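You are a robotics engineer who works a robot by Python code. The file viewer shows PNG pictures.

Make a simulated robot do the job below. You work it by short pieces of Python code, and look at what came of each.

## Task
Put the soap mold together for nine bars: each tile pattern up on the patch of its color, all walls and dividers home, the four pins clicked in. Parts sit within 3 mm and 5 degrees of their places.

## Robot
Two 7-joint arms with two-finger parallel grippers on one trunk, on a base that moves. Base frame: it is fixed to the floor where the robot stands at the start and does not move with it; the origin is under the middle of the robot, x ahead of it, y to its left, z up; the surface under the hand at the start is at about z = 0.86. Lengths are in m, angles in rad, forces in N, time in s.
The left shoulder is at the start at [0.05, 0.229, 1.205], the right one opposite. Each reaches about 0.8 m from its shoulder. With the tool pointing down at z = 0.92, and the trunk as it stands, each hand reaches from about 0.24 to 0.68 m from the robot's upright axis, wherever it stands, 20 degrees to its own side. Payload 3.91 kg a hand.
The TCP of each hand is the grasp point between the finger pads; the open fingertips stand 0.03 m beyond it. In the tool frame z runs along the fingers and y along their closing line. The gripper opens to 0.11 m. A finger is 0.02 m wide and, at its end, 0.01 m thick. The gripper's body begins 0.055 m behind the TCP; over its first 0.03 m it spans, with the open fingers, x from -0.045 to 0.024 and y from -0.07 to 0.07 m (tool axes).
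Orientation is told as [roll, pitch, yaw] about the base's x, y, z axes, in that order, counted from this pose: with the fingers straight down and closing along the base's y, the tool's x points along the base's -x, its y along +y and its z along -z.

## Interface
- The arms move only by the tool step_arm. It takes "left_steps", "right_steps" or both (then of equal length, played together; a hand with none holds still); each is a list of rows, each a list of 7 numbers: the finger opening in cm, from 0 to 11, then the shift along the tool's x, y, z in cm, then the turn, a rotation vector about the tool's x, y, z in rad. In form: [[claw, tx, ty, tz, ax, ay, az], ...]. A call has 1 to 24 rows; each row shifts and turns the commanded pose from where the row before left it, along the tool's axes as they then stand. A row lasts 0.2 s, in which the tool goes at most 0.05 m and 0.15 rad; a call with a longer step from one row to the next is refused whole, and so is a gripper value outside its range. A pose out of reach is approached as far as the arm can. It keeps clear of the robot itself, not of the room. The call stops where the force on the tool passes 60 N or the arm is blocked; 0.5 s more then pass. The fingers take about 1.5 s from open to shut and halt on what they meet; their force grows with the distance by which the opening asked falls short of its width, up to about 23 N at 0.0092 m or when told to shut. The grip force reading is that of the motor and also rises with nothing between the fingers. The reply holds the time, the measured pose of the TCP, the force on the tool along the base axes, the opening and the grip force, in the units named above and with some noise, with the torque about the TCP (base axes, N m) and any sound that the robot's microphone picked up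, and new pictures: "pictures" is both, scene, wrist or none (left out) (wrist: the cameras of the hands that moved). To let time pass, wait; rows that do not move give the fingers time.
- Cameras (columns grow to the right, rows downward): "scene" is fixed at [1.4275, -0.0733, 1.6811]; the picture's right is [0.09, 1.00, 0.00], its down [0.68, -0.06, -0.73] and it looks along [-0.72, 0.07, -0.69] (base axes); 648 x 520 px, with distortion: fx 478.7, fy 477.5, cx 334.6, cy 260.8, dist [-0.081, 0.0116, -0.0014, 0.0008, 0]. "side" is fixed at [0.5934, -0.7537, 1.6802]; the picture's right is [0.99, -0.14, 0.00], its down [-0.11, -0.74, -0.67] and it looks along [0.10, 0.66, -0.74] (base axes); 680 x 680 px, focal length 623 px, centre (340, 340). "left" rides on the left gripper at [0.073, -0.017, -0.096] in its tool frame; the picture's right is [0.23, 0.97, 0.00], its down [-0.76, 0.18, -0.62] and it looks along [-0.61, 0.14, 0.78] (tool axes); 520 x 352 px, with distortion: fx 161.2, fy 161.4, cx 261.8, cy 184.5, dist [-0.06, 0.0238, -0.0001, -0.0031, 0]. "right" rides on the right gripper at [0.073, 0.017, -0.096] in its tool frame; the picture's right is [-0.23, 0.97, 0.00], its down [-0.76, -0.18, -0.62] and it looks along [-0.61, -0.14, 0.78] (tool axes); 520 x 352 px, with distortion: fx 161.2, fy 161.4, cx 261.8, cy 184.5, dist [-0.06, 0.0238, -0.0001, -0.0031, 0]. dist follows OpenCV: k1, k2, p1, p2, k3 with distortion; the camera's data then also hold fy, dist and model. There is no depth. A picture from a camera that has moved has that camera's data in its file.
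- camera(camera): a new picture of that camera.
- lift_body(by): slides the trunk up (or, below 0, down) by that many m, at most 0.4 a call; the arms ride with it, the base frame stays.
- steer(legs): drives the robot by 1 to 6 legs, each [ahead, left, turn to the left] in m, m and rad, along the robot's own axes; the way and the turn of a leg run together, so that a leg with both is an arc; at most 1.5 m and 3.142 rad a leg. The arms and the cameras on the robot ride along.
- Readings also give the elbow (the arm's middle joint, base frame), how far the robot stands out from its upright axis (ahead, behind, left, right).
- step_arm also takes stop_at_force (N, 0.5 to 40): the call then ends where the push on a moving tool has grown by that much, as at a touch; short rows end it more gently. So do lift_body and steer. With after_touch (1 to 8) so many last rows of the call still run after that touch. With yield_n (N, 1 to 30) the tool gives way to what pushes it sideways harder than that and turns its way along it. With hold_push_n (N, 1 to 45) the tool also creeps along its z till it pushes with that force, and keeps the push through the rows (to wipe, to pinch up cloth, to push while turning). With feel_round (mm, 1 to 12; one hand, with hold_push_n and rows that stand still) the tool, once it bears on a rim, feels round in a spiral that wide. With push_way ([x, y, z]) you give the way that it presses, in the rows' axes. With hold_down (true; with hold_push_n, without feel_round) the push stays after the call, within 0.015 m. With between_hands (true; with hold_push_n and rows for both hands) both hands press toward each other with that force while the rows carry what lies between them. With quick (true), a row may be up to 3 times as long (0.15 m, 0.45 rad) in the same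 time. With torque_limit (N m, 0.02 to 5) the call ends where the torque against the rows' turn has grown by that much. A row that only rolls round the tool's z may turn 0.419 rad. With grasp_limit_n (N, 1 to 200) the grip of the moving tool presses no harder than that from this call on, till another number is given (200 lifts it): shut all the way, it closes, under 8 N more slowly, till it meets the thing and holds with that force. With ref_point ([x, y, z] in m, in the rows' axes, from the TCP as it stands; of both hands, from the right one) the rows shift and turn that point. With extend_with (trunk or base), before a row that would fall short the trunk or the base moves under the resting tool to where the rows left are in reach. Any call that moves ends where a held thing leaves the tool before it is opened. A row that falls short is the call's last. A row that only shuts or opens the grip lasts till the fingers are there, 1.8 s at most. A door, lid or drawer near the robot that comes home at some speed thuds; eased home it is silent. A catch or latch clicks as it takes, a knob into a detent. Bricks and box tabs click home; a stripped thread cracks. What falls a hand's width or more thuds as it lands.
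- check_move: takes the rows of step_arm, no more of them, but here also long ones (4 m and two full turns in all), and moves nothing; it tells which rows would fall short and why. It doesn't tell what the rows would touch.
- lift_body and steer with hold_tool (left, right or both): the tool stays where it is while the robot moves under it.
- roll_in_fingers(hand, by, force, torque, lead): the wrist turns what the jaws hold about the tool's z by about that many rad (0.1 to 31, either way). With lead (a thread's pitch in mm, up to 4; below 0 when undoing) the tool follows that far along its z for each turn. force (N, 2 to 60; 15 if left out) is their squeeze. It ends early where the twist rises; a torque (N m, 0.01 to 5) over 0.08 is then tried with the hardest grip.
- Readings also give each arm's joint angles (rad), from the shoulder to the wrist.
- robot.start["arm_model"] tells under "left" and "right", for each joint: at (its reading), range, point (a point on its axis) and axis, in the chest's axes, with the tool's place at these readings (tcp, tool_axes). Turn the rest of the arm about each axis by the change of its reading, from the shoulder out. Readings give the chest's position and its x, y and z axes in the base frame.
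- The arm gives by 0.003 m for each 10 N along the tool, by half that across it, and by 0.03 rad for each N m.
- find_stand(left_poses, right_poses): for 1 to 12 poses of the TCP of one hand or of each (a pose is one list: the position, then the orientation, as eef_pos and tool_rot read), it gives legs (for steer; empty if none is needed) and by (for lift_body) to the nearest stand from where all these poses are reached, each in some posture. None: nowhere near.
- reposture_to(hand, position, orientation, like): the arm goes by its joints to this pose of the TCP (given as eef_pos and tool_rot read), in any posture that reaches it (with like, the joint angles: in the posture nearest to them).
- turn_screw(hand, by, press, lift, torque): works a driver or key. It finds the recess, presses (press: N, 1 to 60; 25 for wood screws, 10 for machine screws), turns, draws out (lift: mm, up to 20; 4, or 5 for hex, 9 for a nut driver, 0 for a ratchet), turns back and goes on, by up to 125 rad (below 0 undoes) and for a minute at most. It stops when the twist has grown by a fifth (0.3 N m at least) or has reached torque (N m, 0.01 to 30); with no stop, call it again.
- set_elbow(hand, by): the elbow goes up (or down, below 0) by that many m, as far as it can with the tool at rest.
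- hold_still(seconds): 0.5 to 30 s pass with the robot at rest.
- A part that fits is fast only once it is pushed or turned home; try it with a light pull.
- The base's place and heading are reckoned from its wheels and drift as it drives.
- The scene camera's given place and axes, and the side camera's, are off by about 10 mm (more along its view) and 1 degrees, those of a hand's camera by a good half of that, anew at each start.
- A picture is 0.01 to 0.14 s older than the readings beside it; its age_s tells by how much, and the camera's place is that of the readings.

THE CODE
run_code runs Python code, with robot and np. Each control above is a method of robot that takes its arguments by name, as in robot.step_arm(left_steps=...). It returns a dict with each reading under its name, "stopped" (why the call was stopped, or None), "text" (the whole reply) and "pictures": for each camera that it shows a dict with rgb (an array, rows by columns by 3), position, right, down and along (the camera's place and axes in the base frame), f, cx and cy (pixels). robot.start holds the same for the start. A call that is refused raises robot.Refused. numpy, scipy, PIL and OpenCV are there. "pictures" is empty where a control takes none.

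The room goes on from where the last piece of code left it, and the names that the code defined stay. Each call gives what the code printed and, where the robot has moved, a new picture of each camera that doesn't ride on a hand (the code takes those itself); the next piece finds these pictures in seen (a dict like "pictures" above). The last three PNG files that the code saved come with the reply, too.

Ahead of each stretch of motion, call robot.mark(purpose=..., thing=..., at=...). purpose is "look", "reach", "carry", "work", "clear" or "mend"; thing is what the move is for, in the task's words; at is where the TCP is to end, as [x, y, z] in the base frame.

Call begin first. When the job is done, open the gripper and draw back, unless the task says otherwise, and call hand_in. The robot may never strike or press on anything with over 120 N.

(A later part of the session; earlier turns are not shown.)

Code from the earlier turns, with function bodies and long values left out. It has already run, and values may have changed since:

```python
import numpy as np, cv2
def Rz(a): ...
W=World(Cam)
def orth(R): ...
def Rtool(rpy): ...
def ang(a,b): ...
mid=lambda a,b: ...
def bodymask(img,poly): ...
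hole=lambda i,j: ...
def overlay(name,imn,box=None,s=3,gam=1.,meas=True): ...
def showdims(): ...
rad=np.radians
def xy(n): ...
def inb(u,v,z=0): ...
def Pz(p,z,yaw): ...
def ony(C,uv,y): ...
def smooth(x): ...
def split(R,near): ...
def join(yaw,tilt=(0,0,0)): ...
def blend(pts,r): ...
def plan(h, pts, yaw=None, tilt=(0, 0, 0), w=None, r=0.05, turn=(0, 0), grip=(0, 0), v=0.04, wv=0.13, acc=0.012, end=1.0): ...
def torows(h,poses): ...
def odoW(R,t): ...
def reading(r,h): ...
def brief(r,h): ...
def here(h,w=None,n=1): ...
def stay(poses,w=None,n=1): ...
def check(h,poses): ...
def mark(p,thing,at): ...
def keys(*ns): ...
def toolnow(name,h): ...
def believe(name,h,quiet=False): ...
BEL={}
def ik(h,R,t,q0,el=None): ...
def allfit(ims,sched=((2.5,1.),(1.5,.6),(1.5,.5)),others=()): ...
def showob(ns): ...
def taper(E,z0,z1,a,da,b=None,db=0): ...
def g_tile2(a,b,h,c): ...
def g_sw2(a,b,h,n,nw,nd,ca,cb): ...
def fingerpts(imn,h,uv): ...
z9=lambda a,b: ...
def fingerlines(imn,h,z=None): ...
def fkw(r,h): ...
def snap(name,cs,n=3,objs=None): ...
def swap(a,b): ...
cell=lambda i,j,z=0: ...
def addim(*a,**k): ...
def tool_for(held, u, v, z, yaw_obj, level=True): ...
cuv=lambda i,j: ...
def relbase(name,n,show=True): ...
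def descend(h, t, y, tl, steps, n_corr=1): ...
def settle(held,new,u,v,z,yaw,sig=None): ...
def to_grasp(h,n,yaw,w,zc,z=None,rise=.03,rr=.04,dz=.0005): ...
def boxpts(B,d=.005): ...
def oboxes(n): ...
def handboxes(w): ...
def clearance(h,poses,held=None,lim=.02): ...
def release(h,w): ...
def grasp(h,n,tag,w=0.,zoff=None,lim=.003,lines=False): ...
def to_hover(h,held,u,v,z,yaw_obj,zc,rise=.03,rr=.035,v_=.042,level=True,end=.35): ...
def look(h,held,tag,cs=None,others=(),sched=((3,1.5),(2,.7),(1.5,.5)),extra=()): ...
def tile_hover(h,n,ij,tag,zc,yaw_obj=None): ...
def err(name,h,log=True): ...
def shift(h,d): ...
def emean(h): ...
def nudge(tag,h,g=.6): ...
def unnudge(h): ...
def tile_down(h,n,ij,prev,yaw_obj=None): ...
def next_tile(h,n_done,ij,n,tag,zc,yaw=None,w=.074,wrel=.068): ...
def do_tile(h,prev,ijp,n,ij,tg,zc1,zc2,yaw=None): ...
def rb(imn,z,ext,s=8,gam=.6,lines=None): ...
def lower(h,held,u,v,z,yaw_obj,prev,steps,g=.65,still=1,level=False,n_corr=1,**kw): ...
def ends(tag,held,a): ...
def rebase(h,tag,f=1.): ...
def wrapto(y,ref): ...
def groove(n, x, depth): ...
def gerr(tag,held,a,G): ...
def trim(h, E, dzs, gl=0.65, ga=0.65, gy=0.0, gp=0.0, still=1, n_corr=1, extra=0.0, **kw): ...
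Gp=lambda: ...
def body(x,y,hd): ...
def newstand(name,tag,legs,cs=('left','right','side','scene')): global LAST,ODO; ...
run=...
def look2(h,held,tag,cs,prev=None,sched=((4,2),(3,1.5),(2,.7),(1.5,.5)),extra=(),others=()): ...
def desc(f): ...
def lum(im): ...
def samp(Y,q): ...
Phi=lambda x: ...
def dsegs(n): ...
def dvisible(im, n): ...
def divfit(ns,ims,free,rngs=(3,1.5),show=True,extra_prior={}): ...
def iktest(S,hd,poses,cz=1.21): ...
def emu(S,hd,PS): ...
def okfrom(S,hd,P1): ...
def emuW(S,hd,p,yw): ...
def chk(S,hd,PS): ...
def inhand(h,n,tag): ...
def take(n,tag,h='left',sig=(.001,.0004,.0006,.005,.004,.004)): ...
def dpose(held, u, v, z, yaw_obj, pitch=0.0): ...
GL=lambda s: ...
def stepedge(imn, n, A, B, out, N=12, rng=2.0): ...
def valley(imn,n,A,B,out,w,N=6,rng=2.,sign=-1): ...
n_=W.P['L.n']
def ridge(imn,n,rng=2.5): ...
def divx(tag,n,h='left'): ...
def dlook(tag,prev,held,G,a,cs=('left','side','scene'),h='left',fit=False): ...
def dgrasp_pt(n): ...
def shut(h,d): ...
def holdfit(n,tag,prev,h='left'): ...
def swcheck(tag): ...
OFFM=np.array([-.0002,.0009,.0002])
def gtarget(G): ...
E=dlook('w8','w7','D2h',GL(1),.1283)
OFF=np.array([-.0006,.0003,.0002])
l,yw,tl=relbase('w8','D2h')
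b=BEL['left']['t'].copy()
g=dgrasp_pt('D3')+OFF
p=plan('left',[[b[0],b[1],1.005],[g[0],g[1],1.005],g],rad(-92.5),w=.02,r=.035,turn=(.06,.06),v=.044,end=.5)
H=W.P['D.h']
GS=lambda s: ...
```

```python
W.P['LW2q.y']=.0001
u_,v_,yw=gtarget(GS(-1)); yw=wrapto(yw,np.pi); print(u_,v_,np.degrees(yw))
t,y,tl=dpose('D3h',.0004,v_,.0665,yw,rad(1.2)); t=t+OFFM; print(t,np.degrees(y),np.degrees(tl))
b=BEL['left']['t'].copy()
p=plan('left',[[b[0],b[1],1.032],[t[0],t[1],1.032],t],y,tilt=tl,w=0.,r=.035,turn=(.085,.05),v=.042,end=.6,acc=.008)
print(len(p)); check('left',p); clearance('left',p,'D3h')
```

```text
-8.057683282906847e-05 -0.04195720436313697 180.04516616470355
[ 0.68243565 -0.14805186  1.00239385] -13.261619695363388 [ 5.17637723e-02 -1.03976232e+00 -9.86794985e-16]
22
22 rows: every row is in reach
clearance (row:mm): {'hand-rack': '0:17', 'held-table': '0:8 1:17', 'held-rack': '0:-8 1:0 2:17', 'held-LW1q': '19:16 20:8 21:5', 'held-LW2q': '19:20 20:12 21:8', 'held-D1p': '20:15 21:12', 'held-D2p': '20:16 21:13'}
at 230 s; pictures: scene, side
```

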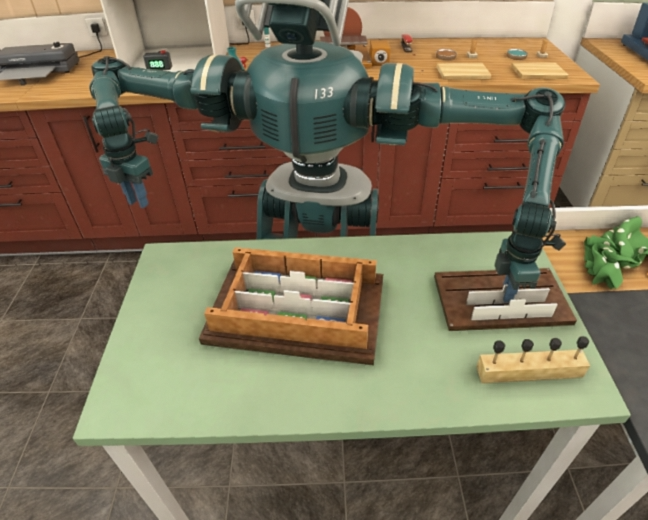

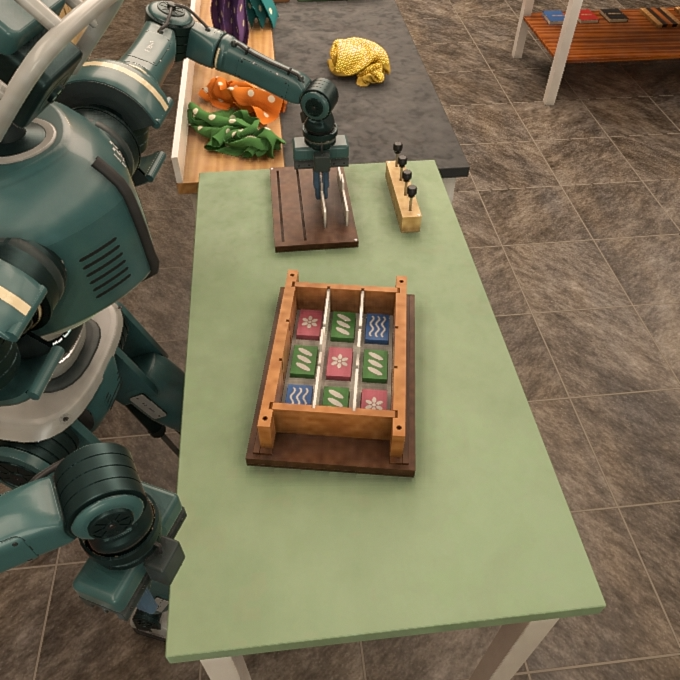

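```python
mark('carry','short divider',t-[0,0,.062]); run('left',stay(p,n=2))
for k,s in (('x',.0001),('y',.0003),('z',.0006),('rx',.004),('ry',.008),('rz',.002)): W.prior['D3h.'+k]=(W.P['D3h.'+k],s)
E=dlook('x3','w3','D3h',GS(-1),.0907,fit=True)
def sends(tag,n):
    a=W.P['DS.a']; R,t=W.pose(n,W.im[tag+'side']); c=R.T@(W.cam(W.im[tag+'side']).pos-t); yb=.002*np.sign(c[1])
    for nm,A,B,out in (('bottom',[-.08,yb,0],[.08,yb,0],[0,0,-1]),('+end',[a,yb,.008],[a,yb,.042],[1,0,0]),('-end',[-a,yb,.008],[-a,yb,.042],[-1,0,0])):
        o=stepedge(tag+'side',n,A,B,out); print(nm,o[:,0].round(2),'median %.2f'%np.median(o[:,0]),o[:,1].mean().round(2))
    print(c)
sends('x3','D3h')
overlay('o1.png','x3left',(100,0,420,240),4,meas=False)
overlay('o2.png','x3side',(260,300,420,420),7,meas=False)
```

```text
t=234.4 left stopped: None pos [ 680.5 -149.4 1002.4] yaw -13.42 tilt [-0.11 -0.97] F [0.3, -0.6, -0.5] Tq [0.02, -0.01, -0.02] w 0.0035 grip 22.9 q [1.513, 0.298, -1.534, 1.756, 1.503, -1.597, 1.485] elbow [0.6943, 0.1506, 1.1848] chest [0.2776, -0.0501, 1.2011]
   > left joints allow a turn about the tool's z of: [4.363, -1.571]
x3left 1308 edges med 0.12 px; table:69/0.11 base:191/0.19 PAp:18/0.09 PBp:27/0.08 PCp:50/0.20 GAp:40/0.25 GCp:34/0.10 GDp:31/0.15 BAp:45/0.33 BBp:7/0.19 LW1q:204/0.13 LW2q:96/0.12 SW1p:155/0.11 SW2p:164/0.08 rack:73/0.09 block:104/0.14
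seen - commanded [-1.01 -0.64  0.33] [-0.1   0.03 -0.1 ]  seen - read [0.9  0.44 0.42] [ 0.03 -0.04  0.05]
   x3left D3h 44 ridge mean 0.00 rms 0.10 x 13..86 ends []
   x3side D3h 15 ridge mean 0.00 rms 0.10 x -83..87 ends [(0, -1, 0.32), (2, 1, -0.44)]
   x3scene D3h 8 ridge mean -0.01 rms 0.13 x -78..-30 ends [(0, -1, -0.36)]
  D3h.y=0.09±0.17 D3h.z=-55.31±0.17 D3h.rx=0.01±0.19 D3h.ry=0.13±0.13 D3h.rz=179.95±0.05
  along offsets (mm, part x): {'tab': -0.43, 'slot-1': 0.24, 'slot1': 0.86}
D3h in base (mm) [ -0.84 -42.11  66.75] yaw 179.84 tilt about u,v [-0.06 -1.16]
  ends: sideways [ 0.47 -0.17] (n=[ 0. -1.]) along 0.76 ([-1. -0.]) height [68.6 64.9]
bottom [-0.33 -0.94  0.15  0.14 -0.22 -0.61 -1.2   0.07 -0.31  4.05 -0.38  0.07] median -0.26 0.23
+end [0.27 0.16 0.17 0.24 0.24 0.23 0.18 0.14 0.15 0.4  0.59 0.71] median 0.23 0.18
-end [-0.43 -0.36 -0.4  -0.35 -0.47 -0.55 -0.64 -0.54 -0.16  0.01 -0.27 -0.42] median -0.41 0.17
[-0.06267326  0.61591392  0.72922804]
at 234 s; pictures: scene, side, o1.png, o2.png
```

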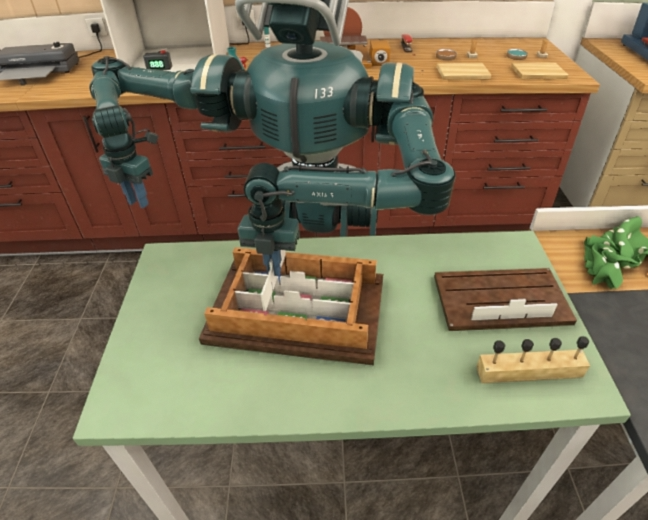

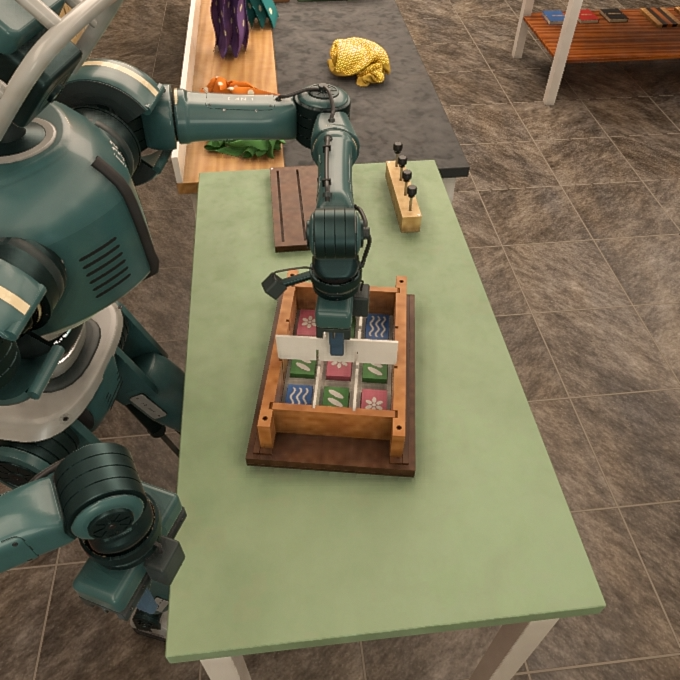

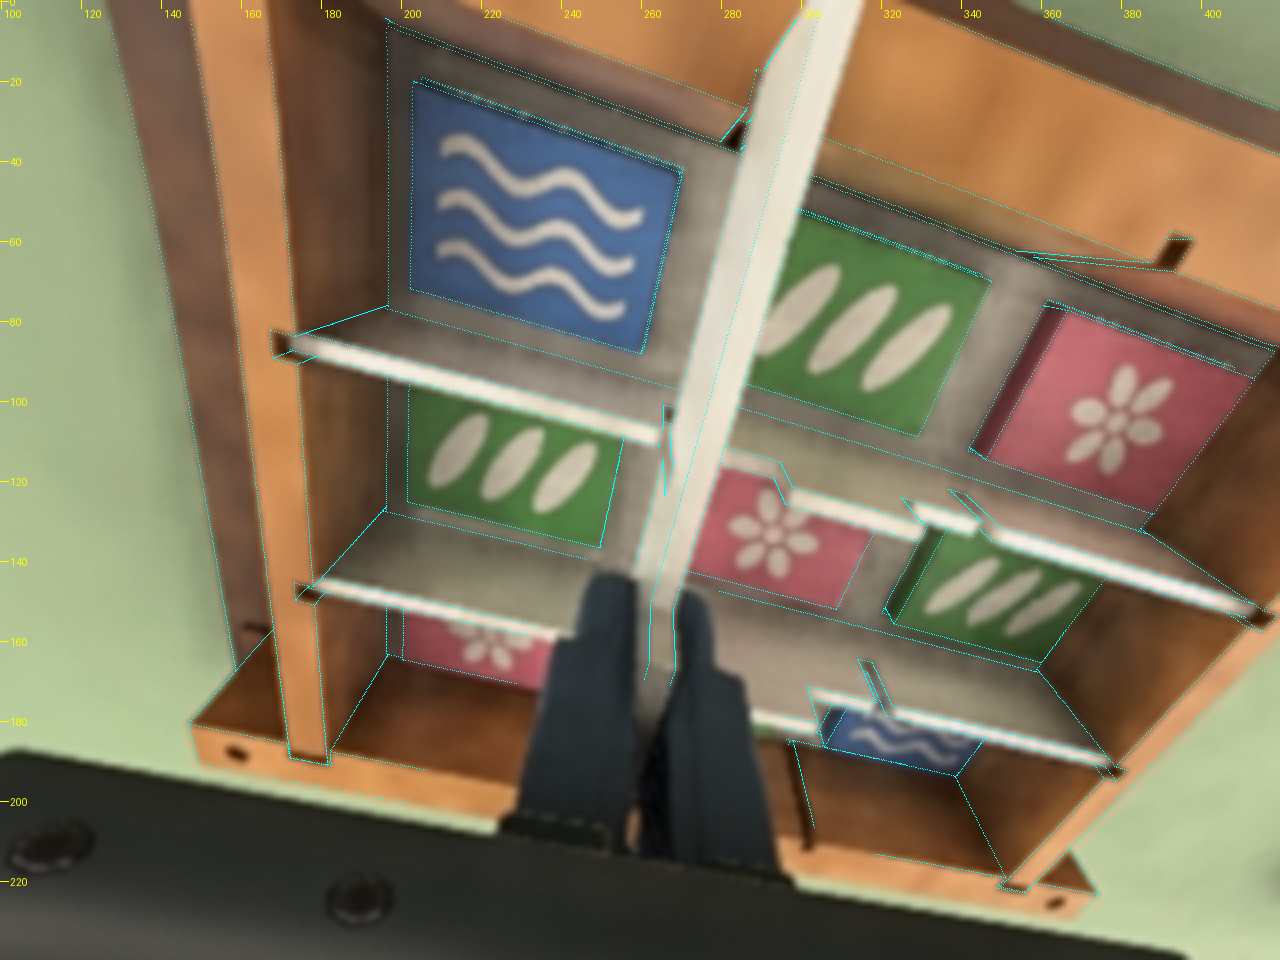

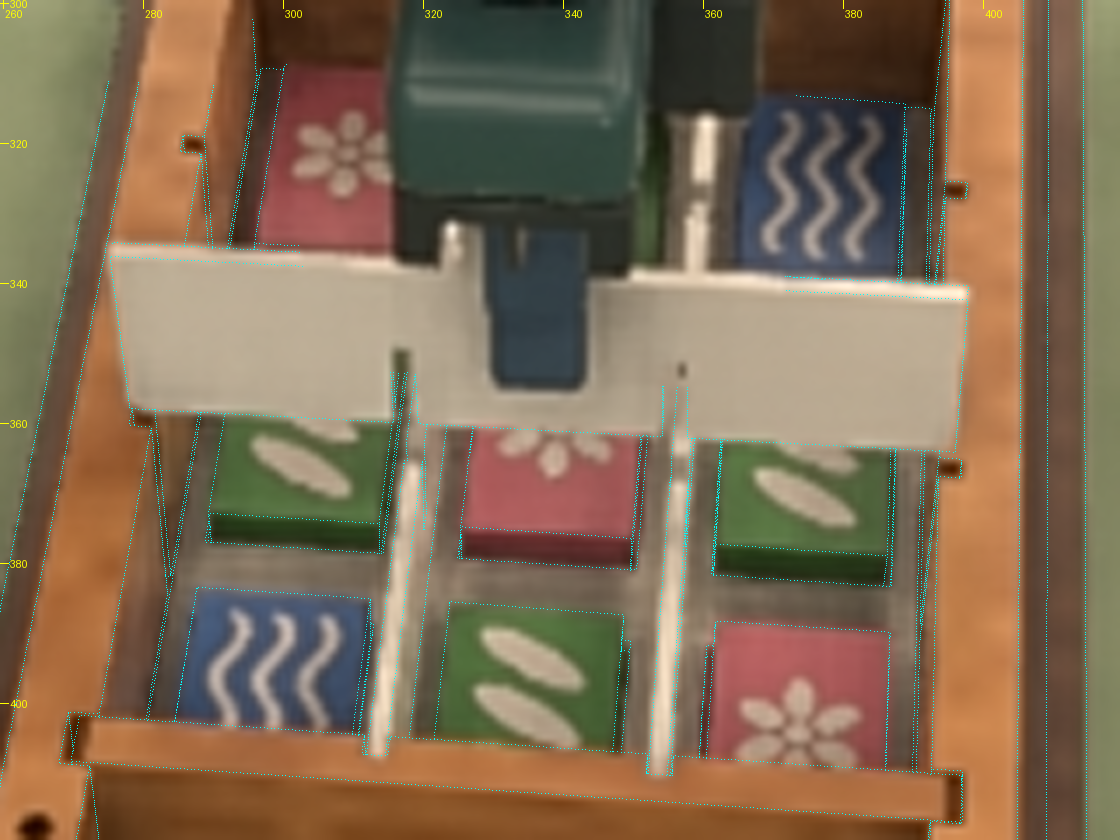

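```python
divfit(['D1p','D2p'],['x3left','x2side','x2scene'],[n+'.'+k for n in('D1p','D2p') for k in('x','z','rx','rz')],rngs=(2,))
for n in('D1p','D2p'): print(n,'slot +42 (hand)',valley('x3left',n,[n_,-.001,H],[n_,.001,H],[1,0,0],.0065,N=3).round(2),'side',[np.nanmean(valley('x2side',n,[s*n_,-.0005,H],[s*n_,.0005,H],[1,0,0],.0065,N=2)).round(2) for s in(-1,1)])
W.P['D3h.x']-=.0003
E=gerr('x3','D3h',.0907,GS(-1)); E['al']+=.0003
trim('left',E,[2,1.5],gl=.5,ga=.8,still=1)
E=dlook('x4','x3','D3h',GS(-1),.0907); sends('x4','D3h')
```

```text
x3left D1p 80 ridge mean 0.01 rms 0.09 x -124..123 ends [(2, -1, 0.39), (2, 1, -0.48), (4, 1, 0.28)]
   x3left D2p 48 ridge mean 0.02 rms 0.07 x -123..122 ends [(2, 1, -0.22)]
   x2side D1p 32 ridge mean -0.00 rms 0.08 x -119..122 ends [(2, -1, 0.18), (2, 1, -0.28)]
   x2side D2p 33 ridge mean -0.06 rms 0.09 x -119..122 ends [(2, -1, -0.14), (4, 1, -0.26)]
   x2scene D1p 37 ridge mean -0.01 rms 0.13 x -123..121 ends [(2, -1, 0.1), (2, 1, -0.3)]
   x2scene D2p 39 ridge mean 0.04 rms 0.11 x -123..118 ends [(0, -1, 1.68), (2, -1, 0.19), (2, 1, -0.39)]
  D1p.x=-29.04±0.40 D1p.z=4.81±0.16 D1p.rx=-0.01±0.44 D1p.rz=90.17±0.04 D2p.x=29.90±0.51 D2p.z=4.65±0.13 D2p.rx=0.07±0.57 D2p.rz=90.12±0.05
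D1p slot +42 (hand) [-0.75 -0.8  -1.12] side [np.float64(-0.77), np.float64(-0.54)]
D2p slot +42 (hand) [-0.23 -0.11 -0.06] side [np.float64(-0.36), np.float64(0.18)]
  ends: sideways [ 0.47 -0.17] (n=[ 0. -1.]) along 1.06 ([-1. -0.]) height [68.6 64.9]
t=235.1 left stopped: None pos [ 681.8 -148.1  999.8] yaw -13.42 tilt [-0.11 -0.97] F [0.3, 0.4, -0.6] Tq [0.03, 0.0, -0.03] w 0.0035 grip 22.7 q [1.508, 0.297, -1.538, 1.751, 1.496, -1.592, 1.482] elbow [0.6923, 0.1523, 1.1837] chest [0.2776, -0.0501, 1.2011]
   > left joints allow a turn about the tool's z of: [4.363, -1.571]
x4left 1297 edges med 0.14 px; table:64/0.11 base:207/0.16 PAp:17/0.11 PBp:27/0.13 PCp:53/0.17 GAp:39/0.20 GCp:35/0.15 GDp:30/0.26 BAp:42/0.37 BBp:10/0.08 LW1q:212/0.17 LW2q:71/0.10 SW1p:152/0.12 SW2p:169/0.07 rack:67/0.09 block:102/0.12
seen - commanded [-0.83 -0.68  0.81] [-0.1   0.07 -0.11]  seen - read [ 0.97 -0.82  0.07] [ 0.   -0.07  0.02]
   x4left ridge residual px: -0.04 | -0.04   x4side ridge residual px: -0.07 | -0.07   x4scene ridge residual px: 0.12 | -0.00
  along offsets (mm, part x): {'tab': -0.59, 'slot-1': 0.27, 'slot1': 0.25}
D3h in base (mm) [  0.09 -42.04  63.73] yaw 179.84 tilt about u,v [-0.07 -1.12]
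  ends: sideways [ 0.41 -0.25] (n=[ 0. -1.]) along -0.17 ([-1. -0.]) height [65.5 62. ]
bottom [ 0.15  5.18 -0.28 -0.13 -0.35  1.08  5.   -0.04 -0.01  1.6  -0.24 -0.05] median -0.03 0.26
+end [-0.14 -0.15 -0.05  0.01  0.06 -0.05 -0.22 -0.22 -0.17 -0.14 -0.08 -0.04] median -0.11 0.18
-end [-0.44 -0.35 -0.21 -0.08 -0.08 -0.01 -0.02 -0.15 -0.16  0.15  1.    0.99] median -0.08 0.15
[-0.06134466  0.61608655  0.73223271]
at 235 s; pictures: scene, side
```

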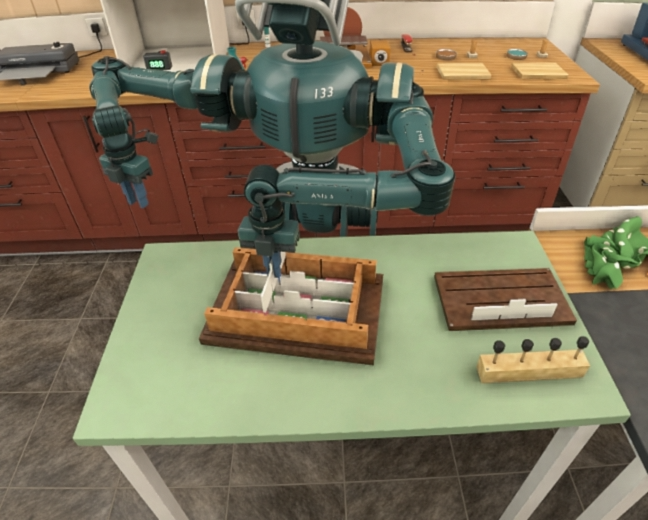

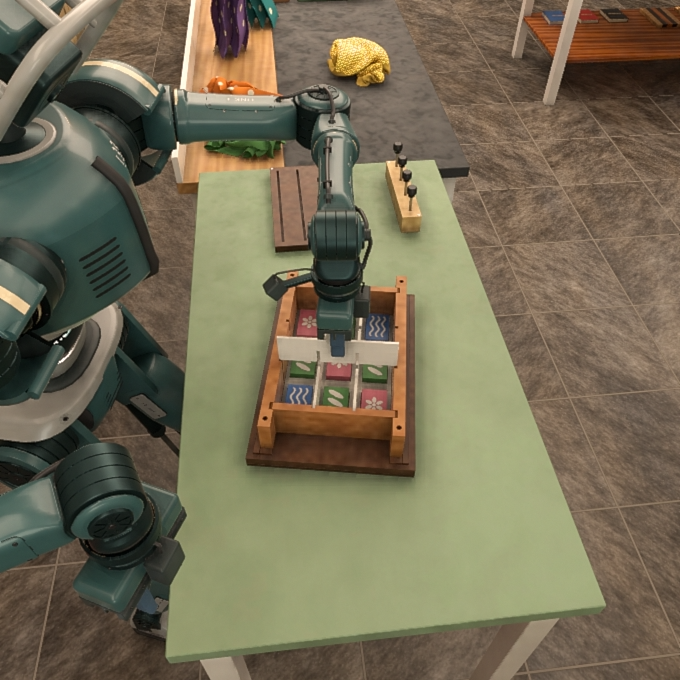

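```python
trim('left',E,[1.2,1,1,1],gl=0,ga=0,still=1,stop_at_force=3)
E=dlook('x5','x4','D3h',GS(-1),.0907)
```

```text
t=236.4 left stopped: None pos [ 681.7 -148.5  995.4] yaw -13.42 tilt [-0.   -0.97] F [0.5, 0.3, 0.8] Tq [0.02, 0.01, -0.01] w 0.0035 grip 22.9 q [1.504, 0.297, -1.557, 1.751, 1.491, -1.574, 1.482] elbow [0.6961, 0.1524, 1.1821] chest [0.2777, -0.0486, 1.2039]
   > left joints allow a turn about the tool's z of: [4.363, -1.571]
x5left 1311 edges med 0.15 px; table:64/0.11 base:188/0.19 PAp:16/0.16 PBp:24/0.12 PCp:59/0.18 GAp:37/0.33 GCp:35/0.19 GDp:25/0.24 BAp:47/0.36 BBp:22/0.18 LW1q:217/0.20 LW2q:82/0.13 SW1p:157/0.12 SW2p:168/0.07 rack:64/0.09 block:106/0.16
seen - commanded [-1.25 -0.63  0.14] [-0.05  0.04 -0.12]  seen - read [ 0.61 -0.45 -0.46] [-0.02 -0.03  0.05]
   x5left ridge residual px: 0.00 | -0.02   x5side ridge residual px: -0.09 | -0.02   x5scene ridge residual px: 0.13 | -0.07
  along offsets (mm, part x): {'tab': -0.96, 'slot-1': 0.28, 'slot1': 0.43}
D3h in base (mm) [ -0.3  -42.03  58.86] yaw 179.83 tilt about u,v [-0.01 -1.14]
  ends: sideways [ 0.42 -0.27] (n=[ 0. -1.]) along 0.22 ([-1. -0.]) height [60.7 57.1]
at 236 s; pictures: scene, side
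```

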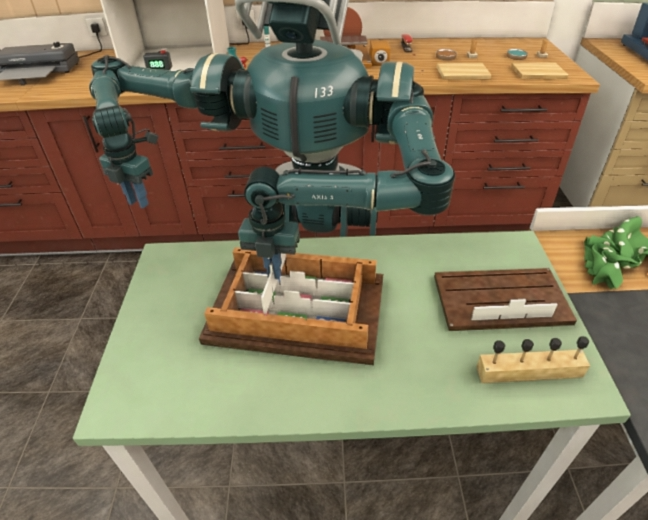

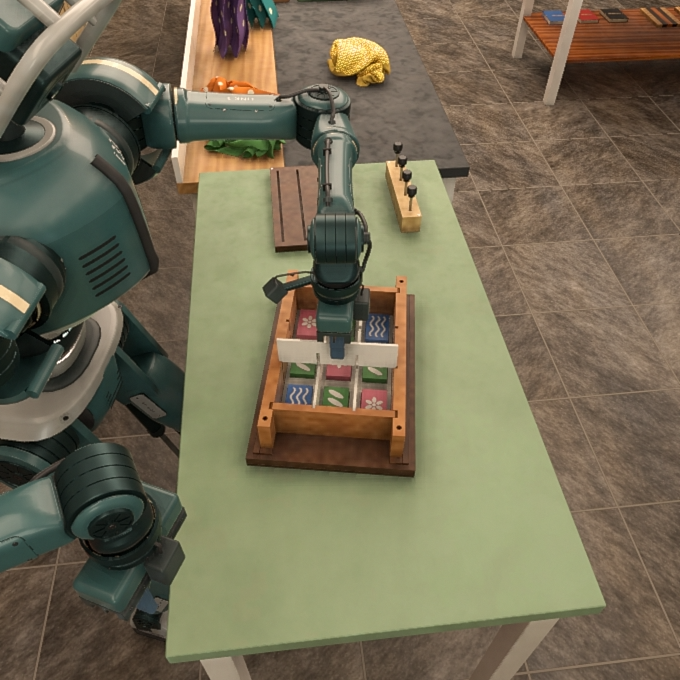

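```python
E['lat']=np.array([.00025,.00025]); E['al']=.0003
trim('left',E,[.2,.8,1,1,.7],gl=1,ga=1,still=1,stop_at_force=3)
E=dlook('x6','x5','D3h',GS(-1),.0907)
```

```text
t=237.8 left stopped: None pos [ 682.6 -149.1  993.8] yaw -13.42 tilt [-0.   -0.97] F [0.4, 0.1, 0.6] Tq [-0.01, -0.01, 0.03] w 0.0035 grip 23.1 q [1.499, 0.298, -1.56, 1.747, 1.484, -1.569, 1.478] elbow [0.6925, 0.1503, 1.1829] chest [0.2777, -0.0486, 1.2039]
   > left joints allow a turn about the tool's z of: [4.363, -1.571]
x6left 1295 edges med 0.15 px; table:62/0.10 base:202/0.17 PAp:16/0.11 PBp:24/0.14 PCp:60/0.19 GAp:40/0.34 GCp:38/0.16 GDp:32/0.21 BAp:50/0.46 BBp:22/0.12 LW1q:200/0.18 LW2q:74/0.13 SW1p:156/0.14 SW2p:165/0.08 rack:60/0.11 block:94/0.17
seen - commanded [-0.38 -0.8   0.61] [-0.09  0.02 -0.11]  seen - read [ 0.85 -0.05 -1.85] [-0.01 -0.04  0.01]
   x6left ridge residual px: 0.02 | -0.01   x6side ridge residual px: -0.04 | -0.02   x6scene ridge residual px: 0.12 | -0.00
  along offsets (mm, part x): {'tab': -0.3, 'slot-1': -0.06, 'slot1': 0.62}
D3h in base (mm) [  0.91 -41.78  55.63] yaw 179.84 tilt about u,v [-0.05 -1.16]
  ends: sideways [ 0.16 -0.5 ] (n=[ 0. -1.]) along -0.99 ([-1. -0.]) height [57.5 53.8]
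at 238 s; pictures: scene, side
```

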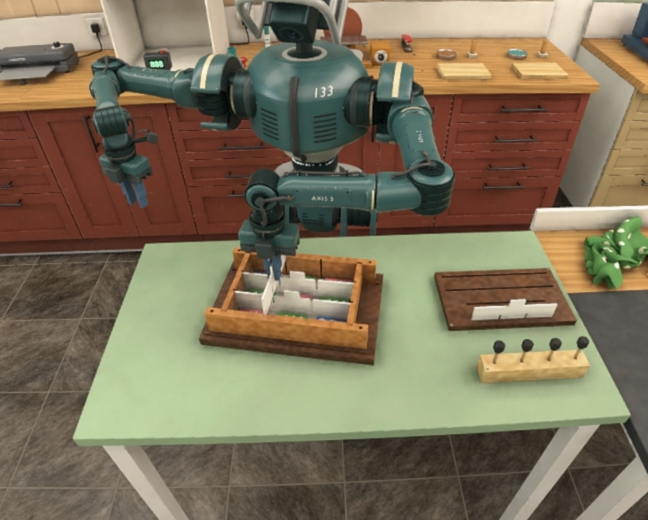

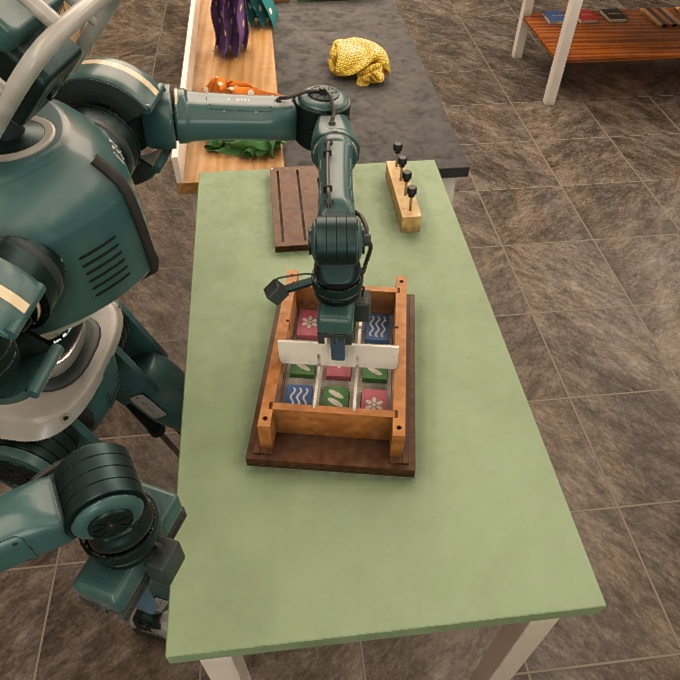

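```python
E['lat']=np.array([-.0003,-.0003]); E['al']=.001
trim('left',E,[2,3,4,5,5,3,2,2,3,5,5,4,3,2,1.5,1.2,1,1],gl=1,ga=1,gy=0,gp=1,still=0,n_corr=3,stop_at_force=6)
E=dlook('x7','x6','D3h',GS(-1),.0907)
```

```text
t=241.6 left stopped: None pos [ 684.  -149.2  940.9] yaw -13.31 tilt [-0.11  0.06] F [0.1, -0.4, 2.3] Tq [0.0, -0.06, 0.01] w 0.0035 grip 22.9 q [1.408, 0.29, -1.614, 1.702, 1.407, -1.501, 1.452] elbow [0.6915, 0.1494, 1.1549] chest [0.2775, -0.0485, 1.204]
   > left joints allow a turn about the tool's z of: [4.363, -1.571]
x7left 976 edges med 0.16 px; table:35/0.05 base:66/0.18 PAp:8/0.20 PBp:10/0.34 PCp:75/0.13 GAp:83/0.42 GCp:22/0.06 GDp:25/0.40 BAp:65/0.49 BBp:15/0.25 LW1q:177/0.17 LW2q:4/0.68 SW1p:181/0.07 SW2p:135/0.12 rack:11/0.26 block:64/0.14
seen - commanded [-0.41 -1.19  1.88] [-0.21  0.03 -0.03]  seen - read [ 0.31 -0.84 -0.61] [-0.01 -0.01  0.02]
   x7left ridge residual px: 0.01 | 0.02   x7side ridge residual px: -0.10 | -0.10   x7scene ridge residual px: -0.03 | 0.14
  along offsets (mm, part x): {'tab': -0.84, 'slot-1': -3.19, 'slot1': -1.73}
D3h in base (mm) [  0.86 -42.59   4.2 ] yaw 179.92 tilt about u,v [-0.17 -0.02]
  ends: sideways [0.83 0.42] (n=[ 0. -1.]) along -0.94 ([-1. -0.]) height [4.2 4.2]
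at 242 s; pictures: scene, side
```

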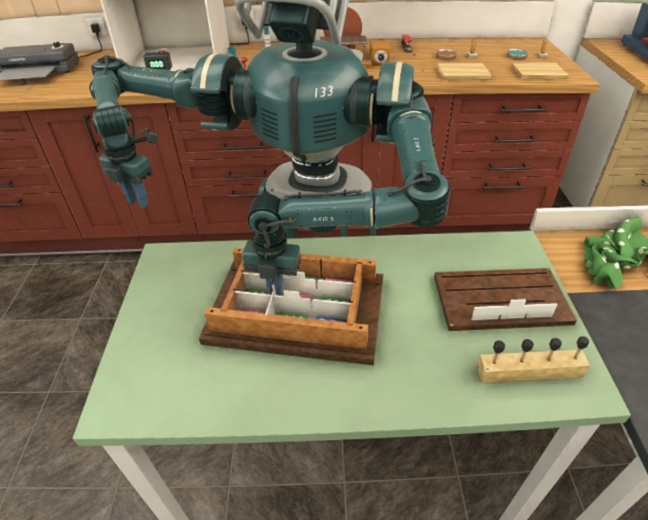

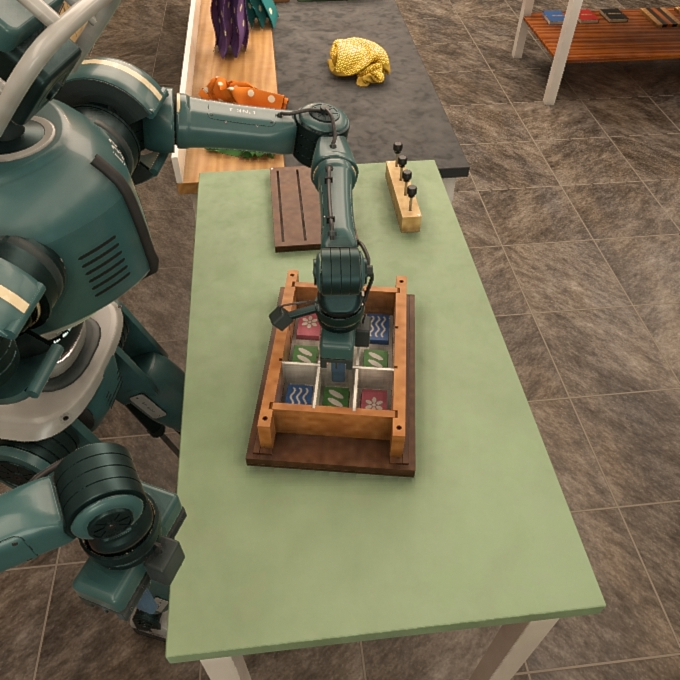

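```python
l,yw,tl=relbase('x7','D3h')
mark('clear','short divider',BEL['left']['t']+[0,0,.06]); release('left',.02)
settle('D3h','D3p',l[0],l[1],.0045,np.pi,sig=[.001,.001,.0007,.02,.002,.005])
b=BEL['left']['t'].copy(); g=dgrasp_pt('D4')+np.array([0,.0005,.0002])
p=plan('left',[[b[0],b[1],1.008],[g[0],g[1],1.008],g],rad(-92.4),w=.02,r=.035,turn=(.06,.07),v=.044,end=.5)
print(len(p)); check('left',p); clearance('left',p)
mark('reach','short divider',g); run('left',stay(p,n=1))
look2('left',None,'y1',['left','side','scene'],'x2')
ob=divfit(['D4'],['y1left','y1side','y1scene','u5left'],['D4.'+k for k in('x','y','rz','rx')],rngs=(3,1.5))
inhand('left','D4','y1')
ob=divfit(['D1p','D2p','D3p'],['y1side','y1scene'],[n+'.'+k for n in('D1p','D2p') for k in('x','z','rz')]+['D3p.y','D3p.z','D3p.rz','D3p.ry'],rngs=(2,))
W.fit(['y1side','y1scene'],['SW1p.y','SW1p.rz','SW2p.y','SW2p.rz','LW1q.x','LW1q.y','LW2q.x','LW2q.y','LW1q.rz','LW2q.rz'],((2,.7),(1.5,.5))); showob(['SW1p','SW2p','LW1q','LW2q']); W.report('y1side')
overlay('o1.png','y1side',(240,260,420,470),5,meas=False)
overlay('o2.png','y1left',(160,0,520,240),3,meas=False)
```

```text
D3h in base (mm) [  0.86 -42.59   4.2 ] yaw 179.92 tilt about u,v [-0.17 -0.02]
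20
20 rows: every row is in reach
clearance (row:mm): {'hand-PBp': '0:17', 'hand-GDp': '0:17', 'hand-D1p': '0:16 1:16 2:18', 'hand-D2p': '0:15 1:15 2:17', 'hand-D3p': '0:7 1:7 2:4 3:20', 'hand-D4': '15:13 16:8 17:8 18:8 19:8', 'hand-rack': '18:18 19:14'}
t=246.5 left stopped: None pos [770.5 362.6 919.2] yaw -92.32 tilt [0.11 0.17] F [-0.3, 0.0, 0.1] Tq [0.06, -0.02, 0.02] w 0.0207 grip 0.0 q [1.271, 1.545, -1.566, 1.67, 1.531, -1.279, -1.216] elbow [0.4885, 0.4515, 1.1962] chest [0.2777, -0.0486, 1.204]
   > left joints allow a turn about the tool's z of: [1.745, -4.189]
y1left 478 edges med 0.14 px; table:57/0.06 rack:147/0.18 block:274/0.15
seen - commanded [0.02 0.46 0.28] [ 0.12 -0.    0.12]  seen - read [ 1.   -0.02  0.  ] [-0.03  0.04  0.07]
   y1left D4 74 ridge mean 0.07 rms 0.14 x -39..87 ends []
   y1side D4 6 ridge mean -0.03 rms 0.05 x -74..-31 ends [(0, -1, -0.2)]
   y1scene D4 11 ridge mean -0.02 rms 0.09 x -80..-25 ends [(0, -1, -0.4)]
   u5left D4 55 ridge mean -0.17 rms 0.19 x -86..86 ends [(0, -1, 0.51), (1, -1, -0.09), (1, 1, -0.11)]
  D4.x=771.49±0.35 D4.y=361.73±0.26 D4.rz=87.58±0.05 D4.rx=-0.15±0.37
D4 in hand [  1.02   0.16 -56.01] yaw 179.86 tilt [-0.15  0.12]
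   y1side D1p 32 ridge mean -0.01 rms 0.08 x -119..122 ends [(2, -1, 0.17), (2, 1, -0.07), (4, 1, 1.64)]
   y1side D2p 33 ridge mean -0.02 rms 0.07 x -119..122 ends [(2, -1, -0.34), (4, 1, -0.16)]
   y1side D3p 37 ridge mean -0.01 rms 0.14 x -83..86 ends [(1, -1, -0.1), (1, 1, -0.11)]
   y1scene D1p 37 ridge mean 0.03 rms 0.12 x -123..121 ends [(2, -1, -0.01), (2, 1, -0.29)]
   y1scene D2p 39 ridge mean 0.03 rms 0.09 x -123..118 ends [(0, -1, 1.61), (2, -1, 0.21), (2, 1, -0.21)]
   y1scene D3p 18 ridge mean 0.01 rms 0.10 x -78..78 ends [(1, -1, -0.48), (1, 1, -0.11), (2, 1, 0.39)]
  D1p.x=-29.03±0.12 D1p.z=4.65±0.24 D1p.rz=90.14±0.07 D2p.x=29.91±0.11 D2p.z=4.75±0.23 D2p.rz=90.12±0.07 D3p.y=-42.41±0.12 D3p.z=4.39±0.18 D3p.rz=179.94±0.11 D3p.ry=0.00±0.09
SW1p [ 1.1000e+00 -1.3015e+02  1.0000e-02] [ 0.03  0.   -0.08] sd [1.5  0.07 0.11 0.05 0.03 0.08]
SW2p [4.0000e-01 1.3038e+02 8.0000e-02] [ -0.    0.  180.1] sd [0.18 0.09 0.12 0.05 0.03 0.1 ]
LW1q [-9.589e+01 -9.000e-02  1.000e-02] [ -0.     0.   -89.96] sd [0.06 0.14 0.1  0.03 0.02 0.03]
LW2q [95.68 -0.19  0.16] [ 0.000e+00 -1.000e-02  9.004e+01] sd [0.09 0.15 0.08 0.03 0.02 0.05]
y1side 1827 edges med 0.12 px; table:736/0.13 base:318/0.13 PBp:9/0.11 PCp:25/0.11 GAp:16/0.24 GBp:8/0.12 GCp:28/0.11 GDp:5/0.22 BAp:1/0.04 BBp:17/0.23 LW1q:157/0.08 LW2q:76/0.13 SW1p:131/0.13 SW2p:75/0.12 rack:136/0.16 block:89/0.08
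at 247 s; pictures: scene, side, o1.png, o2.png
```

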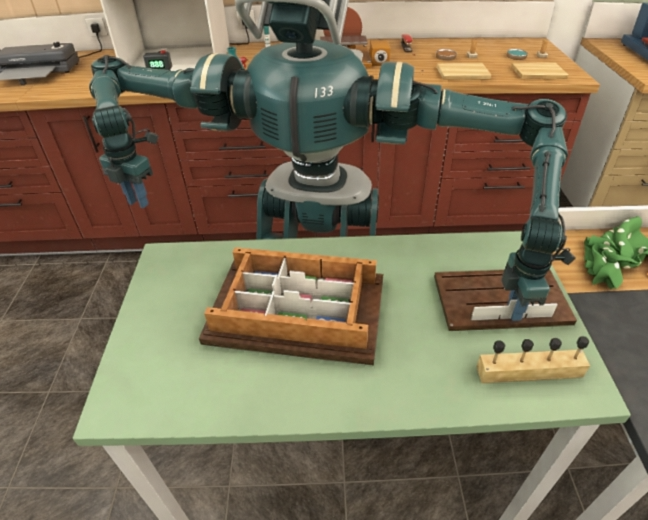

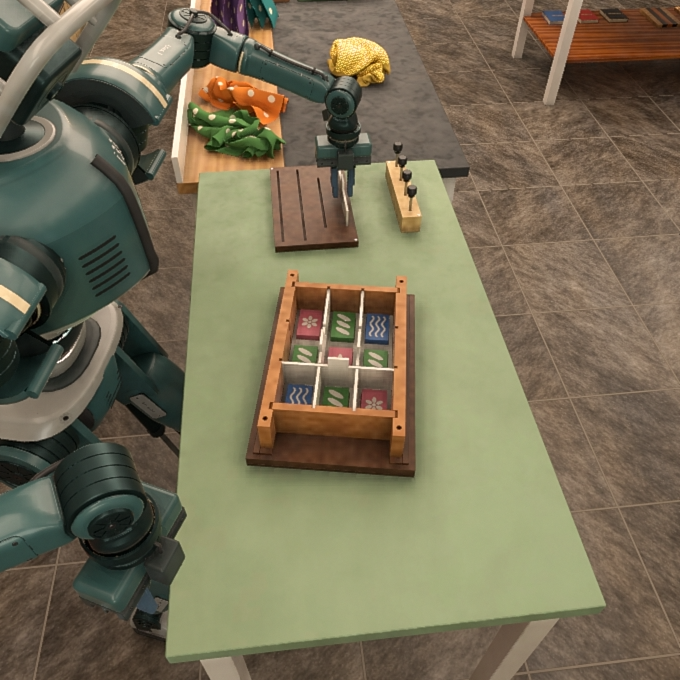

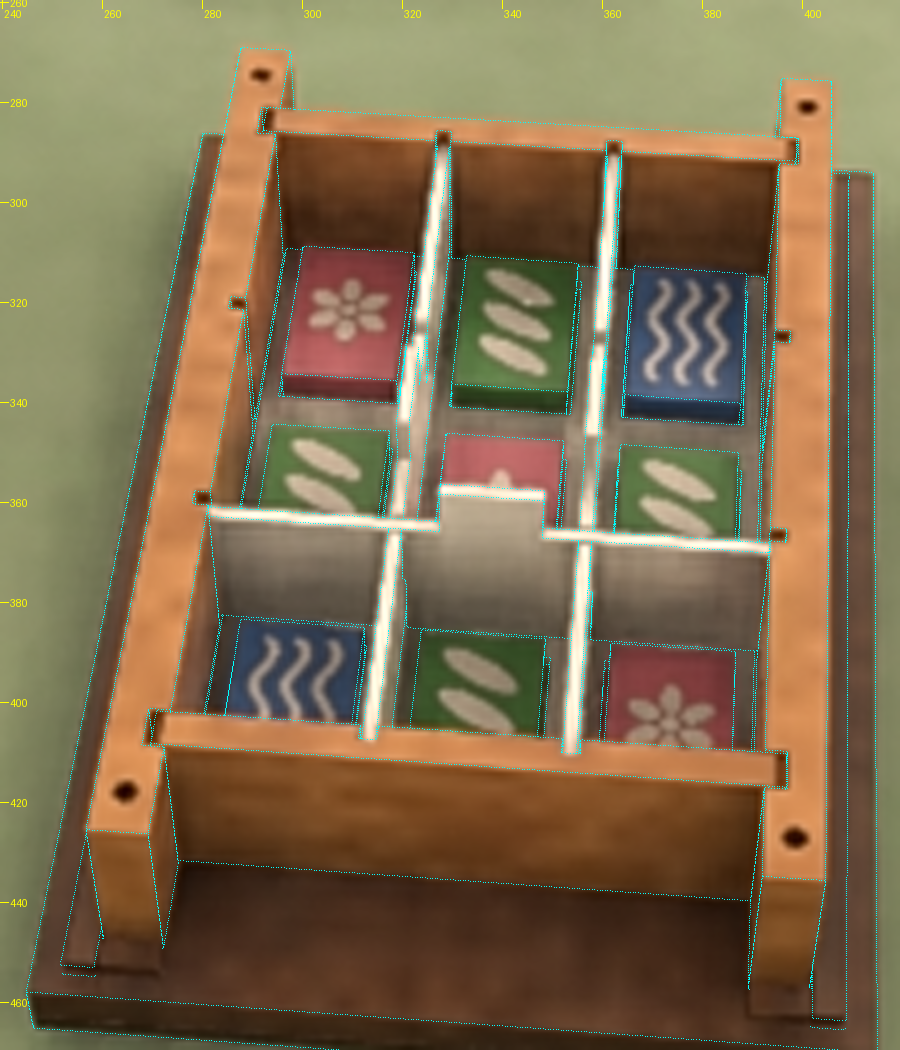

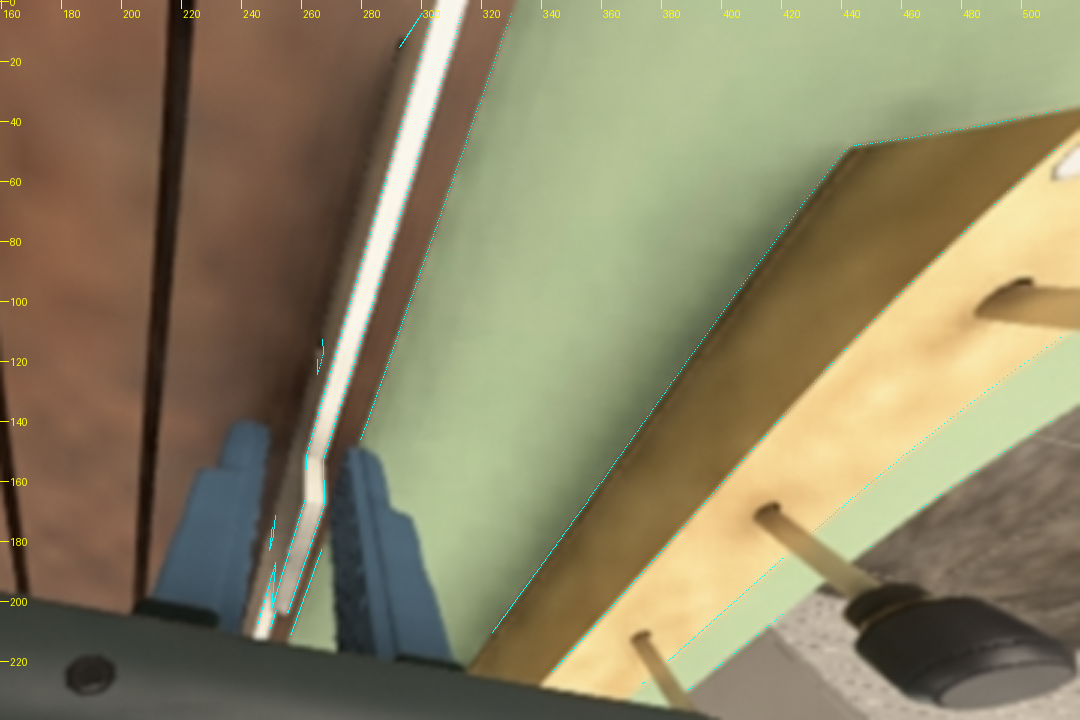

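```python
shut('left',(0,0)); holdfit('D4','y2','y1')
W.P['LW2q.y']=0.
u_,v_,yw=gtarget(GS(1)); yw=wrapto(yw,np.pi); print(u_,v_,np.degrees(yw))
W.P['D4h.x']-=.0004
t,y,tl=dpose('D4h',.0004,v_,.0655,yw+rad(.1),rad(1.2)); t=t+np.array([.0007,.0007,-.0003]); print(t,np.degrees(y),np.degrees(tl))
b=BEL['left']['t'].copy()
p=plan('left',[[b[0],b[1],1.028],[t[0],t[1],1.028],t],y,tilt=tl,w=0.,r=.035,turn=(.085,.05),v=.042,end=.6,acc=.008)
print(len(p)); check('left',p); clearance('left',p,'D4h')
```

```text
t=247.3 left stopped: None pos [770.4 362.5 919.2] yaw -92.32 tilt [0.11 0.17] F [-0.3, -0.9, -0.5] Tq [0.01, -0.01, -0.02] w 0.0035 grip 23.0 q [1.271, 1.545, -1.566, 1.67, 1.531, -1.279, -1.216] elbow [0.4885, 0.4515, 1.1962] chest [0.2777, -0.0486, 1.204]
   > left joints allow a turn about the tool's z of: [1.745, -4.189]
y2left 478 edges med 0.14 px; table:65/0.09 rack:134/0.16 block:279/0.15
seen - commanded [ 0.07  0.46 -0.49] [ 0.13 -0.02  0.09]  seen - read [ 1.14  0.08 -0.78] [-0.03  0.01  0.06]
D4 in hand [  1.02   0.09 -55.25] yaw 179.89 tilt [-0.13  0.13]
   y2left D4h 61 ridge mean 0.02 rms 0.11 x 18..88 ends []
   y2side D4h 6 ridge mean -0.08 rms 0.11 x -74..-31 ends [(0, -1, 0.12)]
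   y2scene D4h 11 ridge mean -0.01 rms 0.08 x -80..-25 ends [(0, -1, -0.48)]
  D4h.x=1.30±0.47 D4h.y=0.18±0.22 D4h.z=-55.25±0.27 D4h.rx=0.08±0.25 D4h.ry=0.05±0.20 D4h.rz=179.98±0.07
  along offsets (mm, part x): {'tab': -0.1, 'slot-1': 29.81, 'slot1': -28.26}
D4h [  1.4    0.18 -55.25] [8.0000e-02 5.0000e-02 1.7997e+02] sd [0. 0. 0. 0. 0. 0.]
-0.00013226513895398667 0.041936868350188714 180.02669430570646
[ 0.70151934 -0.06643706  1.00108942] -13.102731389931018 [ 7.57496433e-02 -1.15223462e+00 -1.71278951e-16]
21
21 rows: every row is in reach
clearance (row:mm): {'hand-rack': '0:17', 'held-table': '0:7 1:16', 'held-rack': '0:-8 1:-0 2:16', 'held-LW1q': '18:14 19:6 20:3', 'held-LW2q': '18:18 19:10 20:7', 'held-D1p': '19:14 20:10', 'held-D2p': '19:15 20:11'}
at 247 s; pictures: scene, side
```

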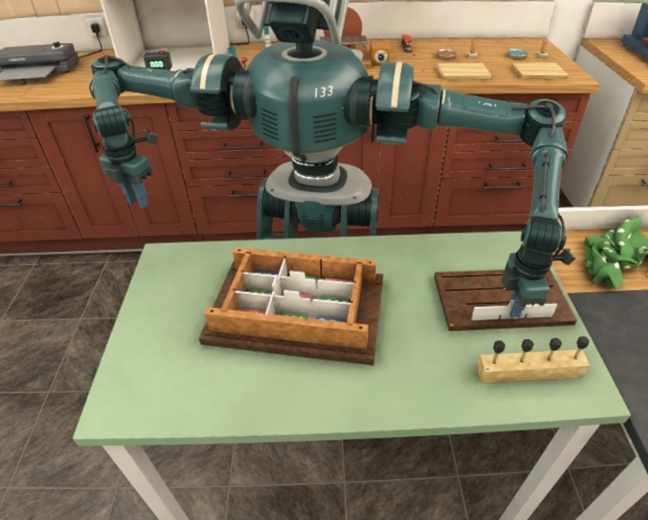

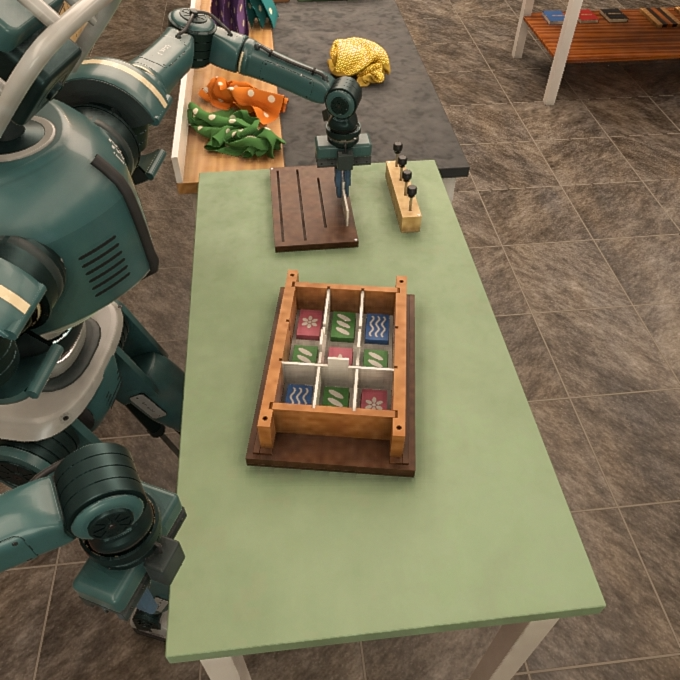

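```python
mark('carry','short divider',t-[0,0,.061]); run('left',stay(p,n=2))
for k,s in (('x',.0001),('y',.0003),('z',.0006),('rx',.004),('ry',.008),('rz',.002)): W.prior['D4h.'+k]=(W.P['D4h.'+k],s)
E=dlook('y3','x3','D4h',GS(1),.0907,fit=True); sends('y3','D4h')
overlay('o1.png','y3left',(100,0,420,240),4,meas=False)
```

```text
t=252.0 left stopped: None pos [ 699.6  -67.5 1000.8] yaw -13.14 tilt [ 0.06 -1.43] F [0.5, 0.4, -0.5] Tq [0.01, 0.01, 0.0] w 0.0035 grip 22.7 q [1.511, 0.565, -1.545, 1.936, 1.497, -1.58, 1.403] elbow [0.6848, 0.2332, 1.1858] chest [0.2777, -0.0486, 1.2039]
   > left joints allow a turn about the tool's z of: [4.363, -1.571]
y3left 1200 edges med 0.12 px; table:35/0.08 base:141/0.13 PAp:15/0.15 PBp:30/0.12 PCp:37/0.22 GAp:44/0.30 GCp:19/0.12 GDp:14/0.32 BAp:26/0.54 LW1q:157/0.14 LW2q:92/0.14 SW1p:162/0.12 SW2p:157/0.10 rack:136/0.08 block:135/0.14
seen - commanded [-1.6  -1.04  0.12] [-0.09 -0.21 -0.03]  seen - read [ 0.44 -0.24  0.45] [-0.02 -0.02  0.01]
   y3left D4h 57 ridge mean 0.02 rms 0.13 x 18..87 ends []
   y3side D4h 17 ridge mean -0.00 rms 0.12 x -83..83 ends [(0, -1, 0.11), (2, 1, -0.23)]
   y3scene D4h 8 ridge mean -0.02 rms 0.06 x -78..-29 ends [(0, -1, 0.0)]
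  D4h.y=0.09±0.17 D4h.z=-55.35±0.16 D4h.rx=0.03±0.20 D4h.ry=0.22±0.13 D4h.rz=179.93±0.05
  along offsets (mm, part x): {'tab': -0.84, 'slot-1': 2.64, 'slot1': 1.01}
D4h in base (mm) [-0.17 41.28 65.23] yaw -179.96 tilt about u,v [ 0.01 -1.6 ]
  ends: sideways [0.63 0.69] (n=[ 0. -1.]) along 0.04 ([-1. -0.]) height [67.8 62.7]
bottom [ 0.23  0.97 -0.63  0.32  0.35 -0.95  0.35 -0.17  0.03  0.65 -0.49  0.09] median 0.16 0.28
+end [-0.09 -0.23 -0.24 -0.17 -0.02 -0.01 -0.13 -0.3  -0.34 -0.26 -0.2   0.06] median -0.18 0.18
-end [-0.07 -0.11 -0.24 -0.37 -0.22 -0.06  0.2   0.15  0.06  0.12  0.05  0.06] median -0.01 0.14
[-0.06546165  0.69864939  0.73101969]
at 252 s; pictures: scene, side, o1.png
```

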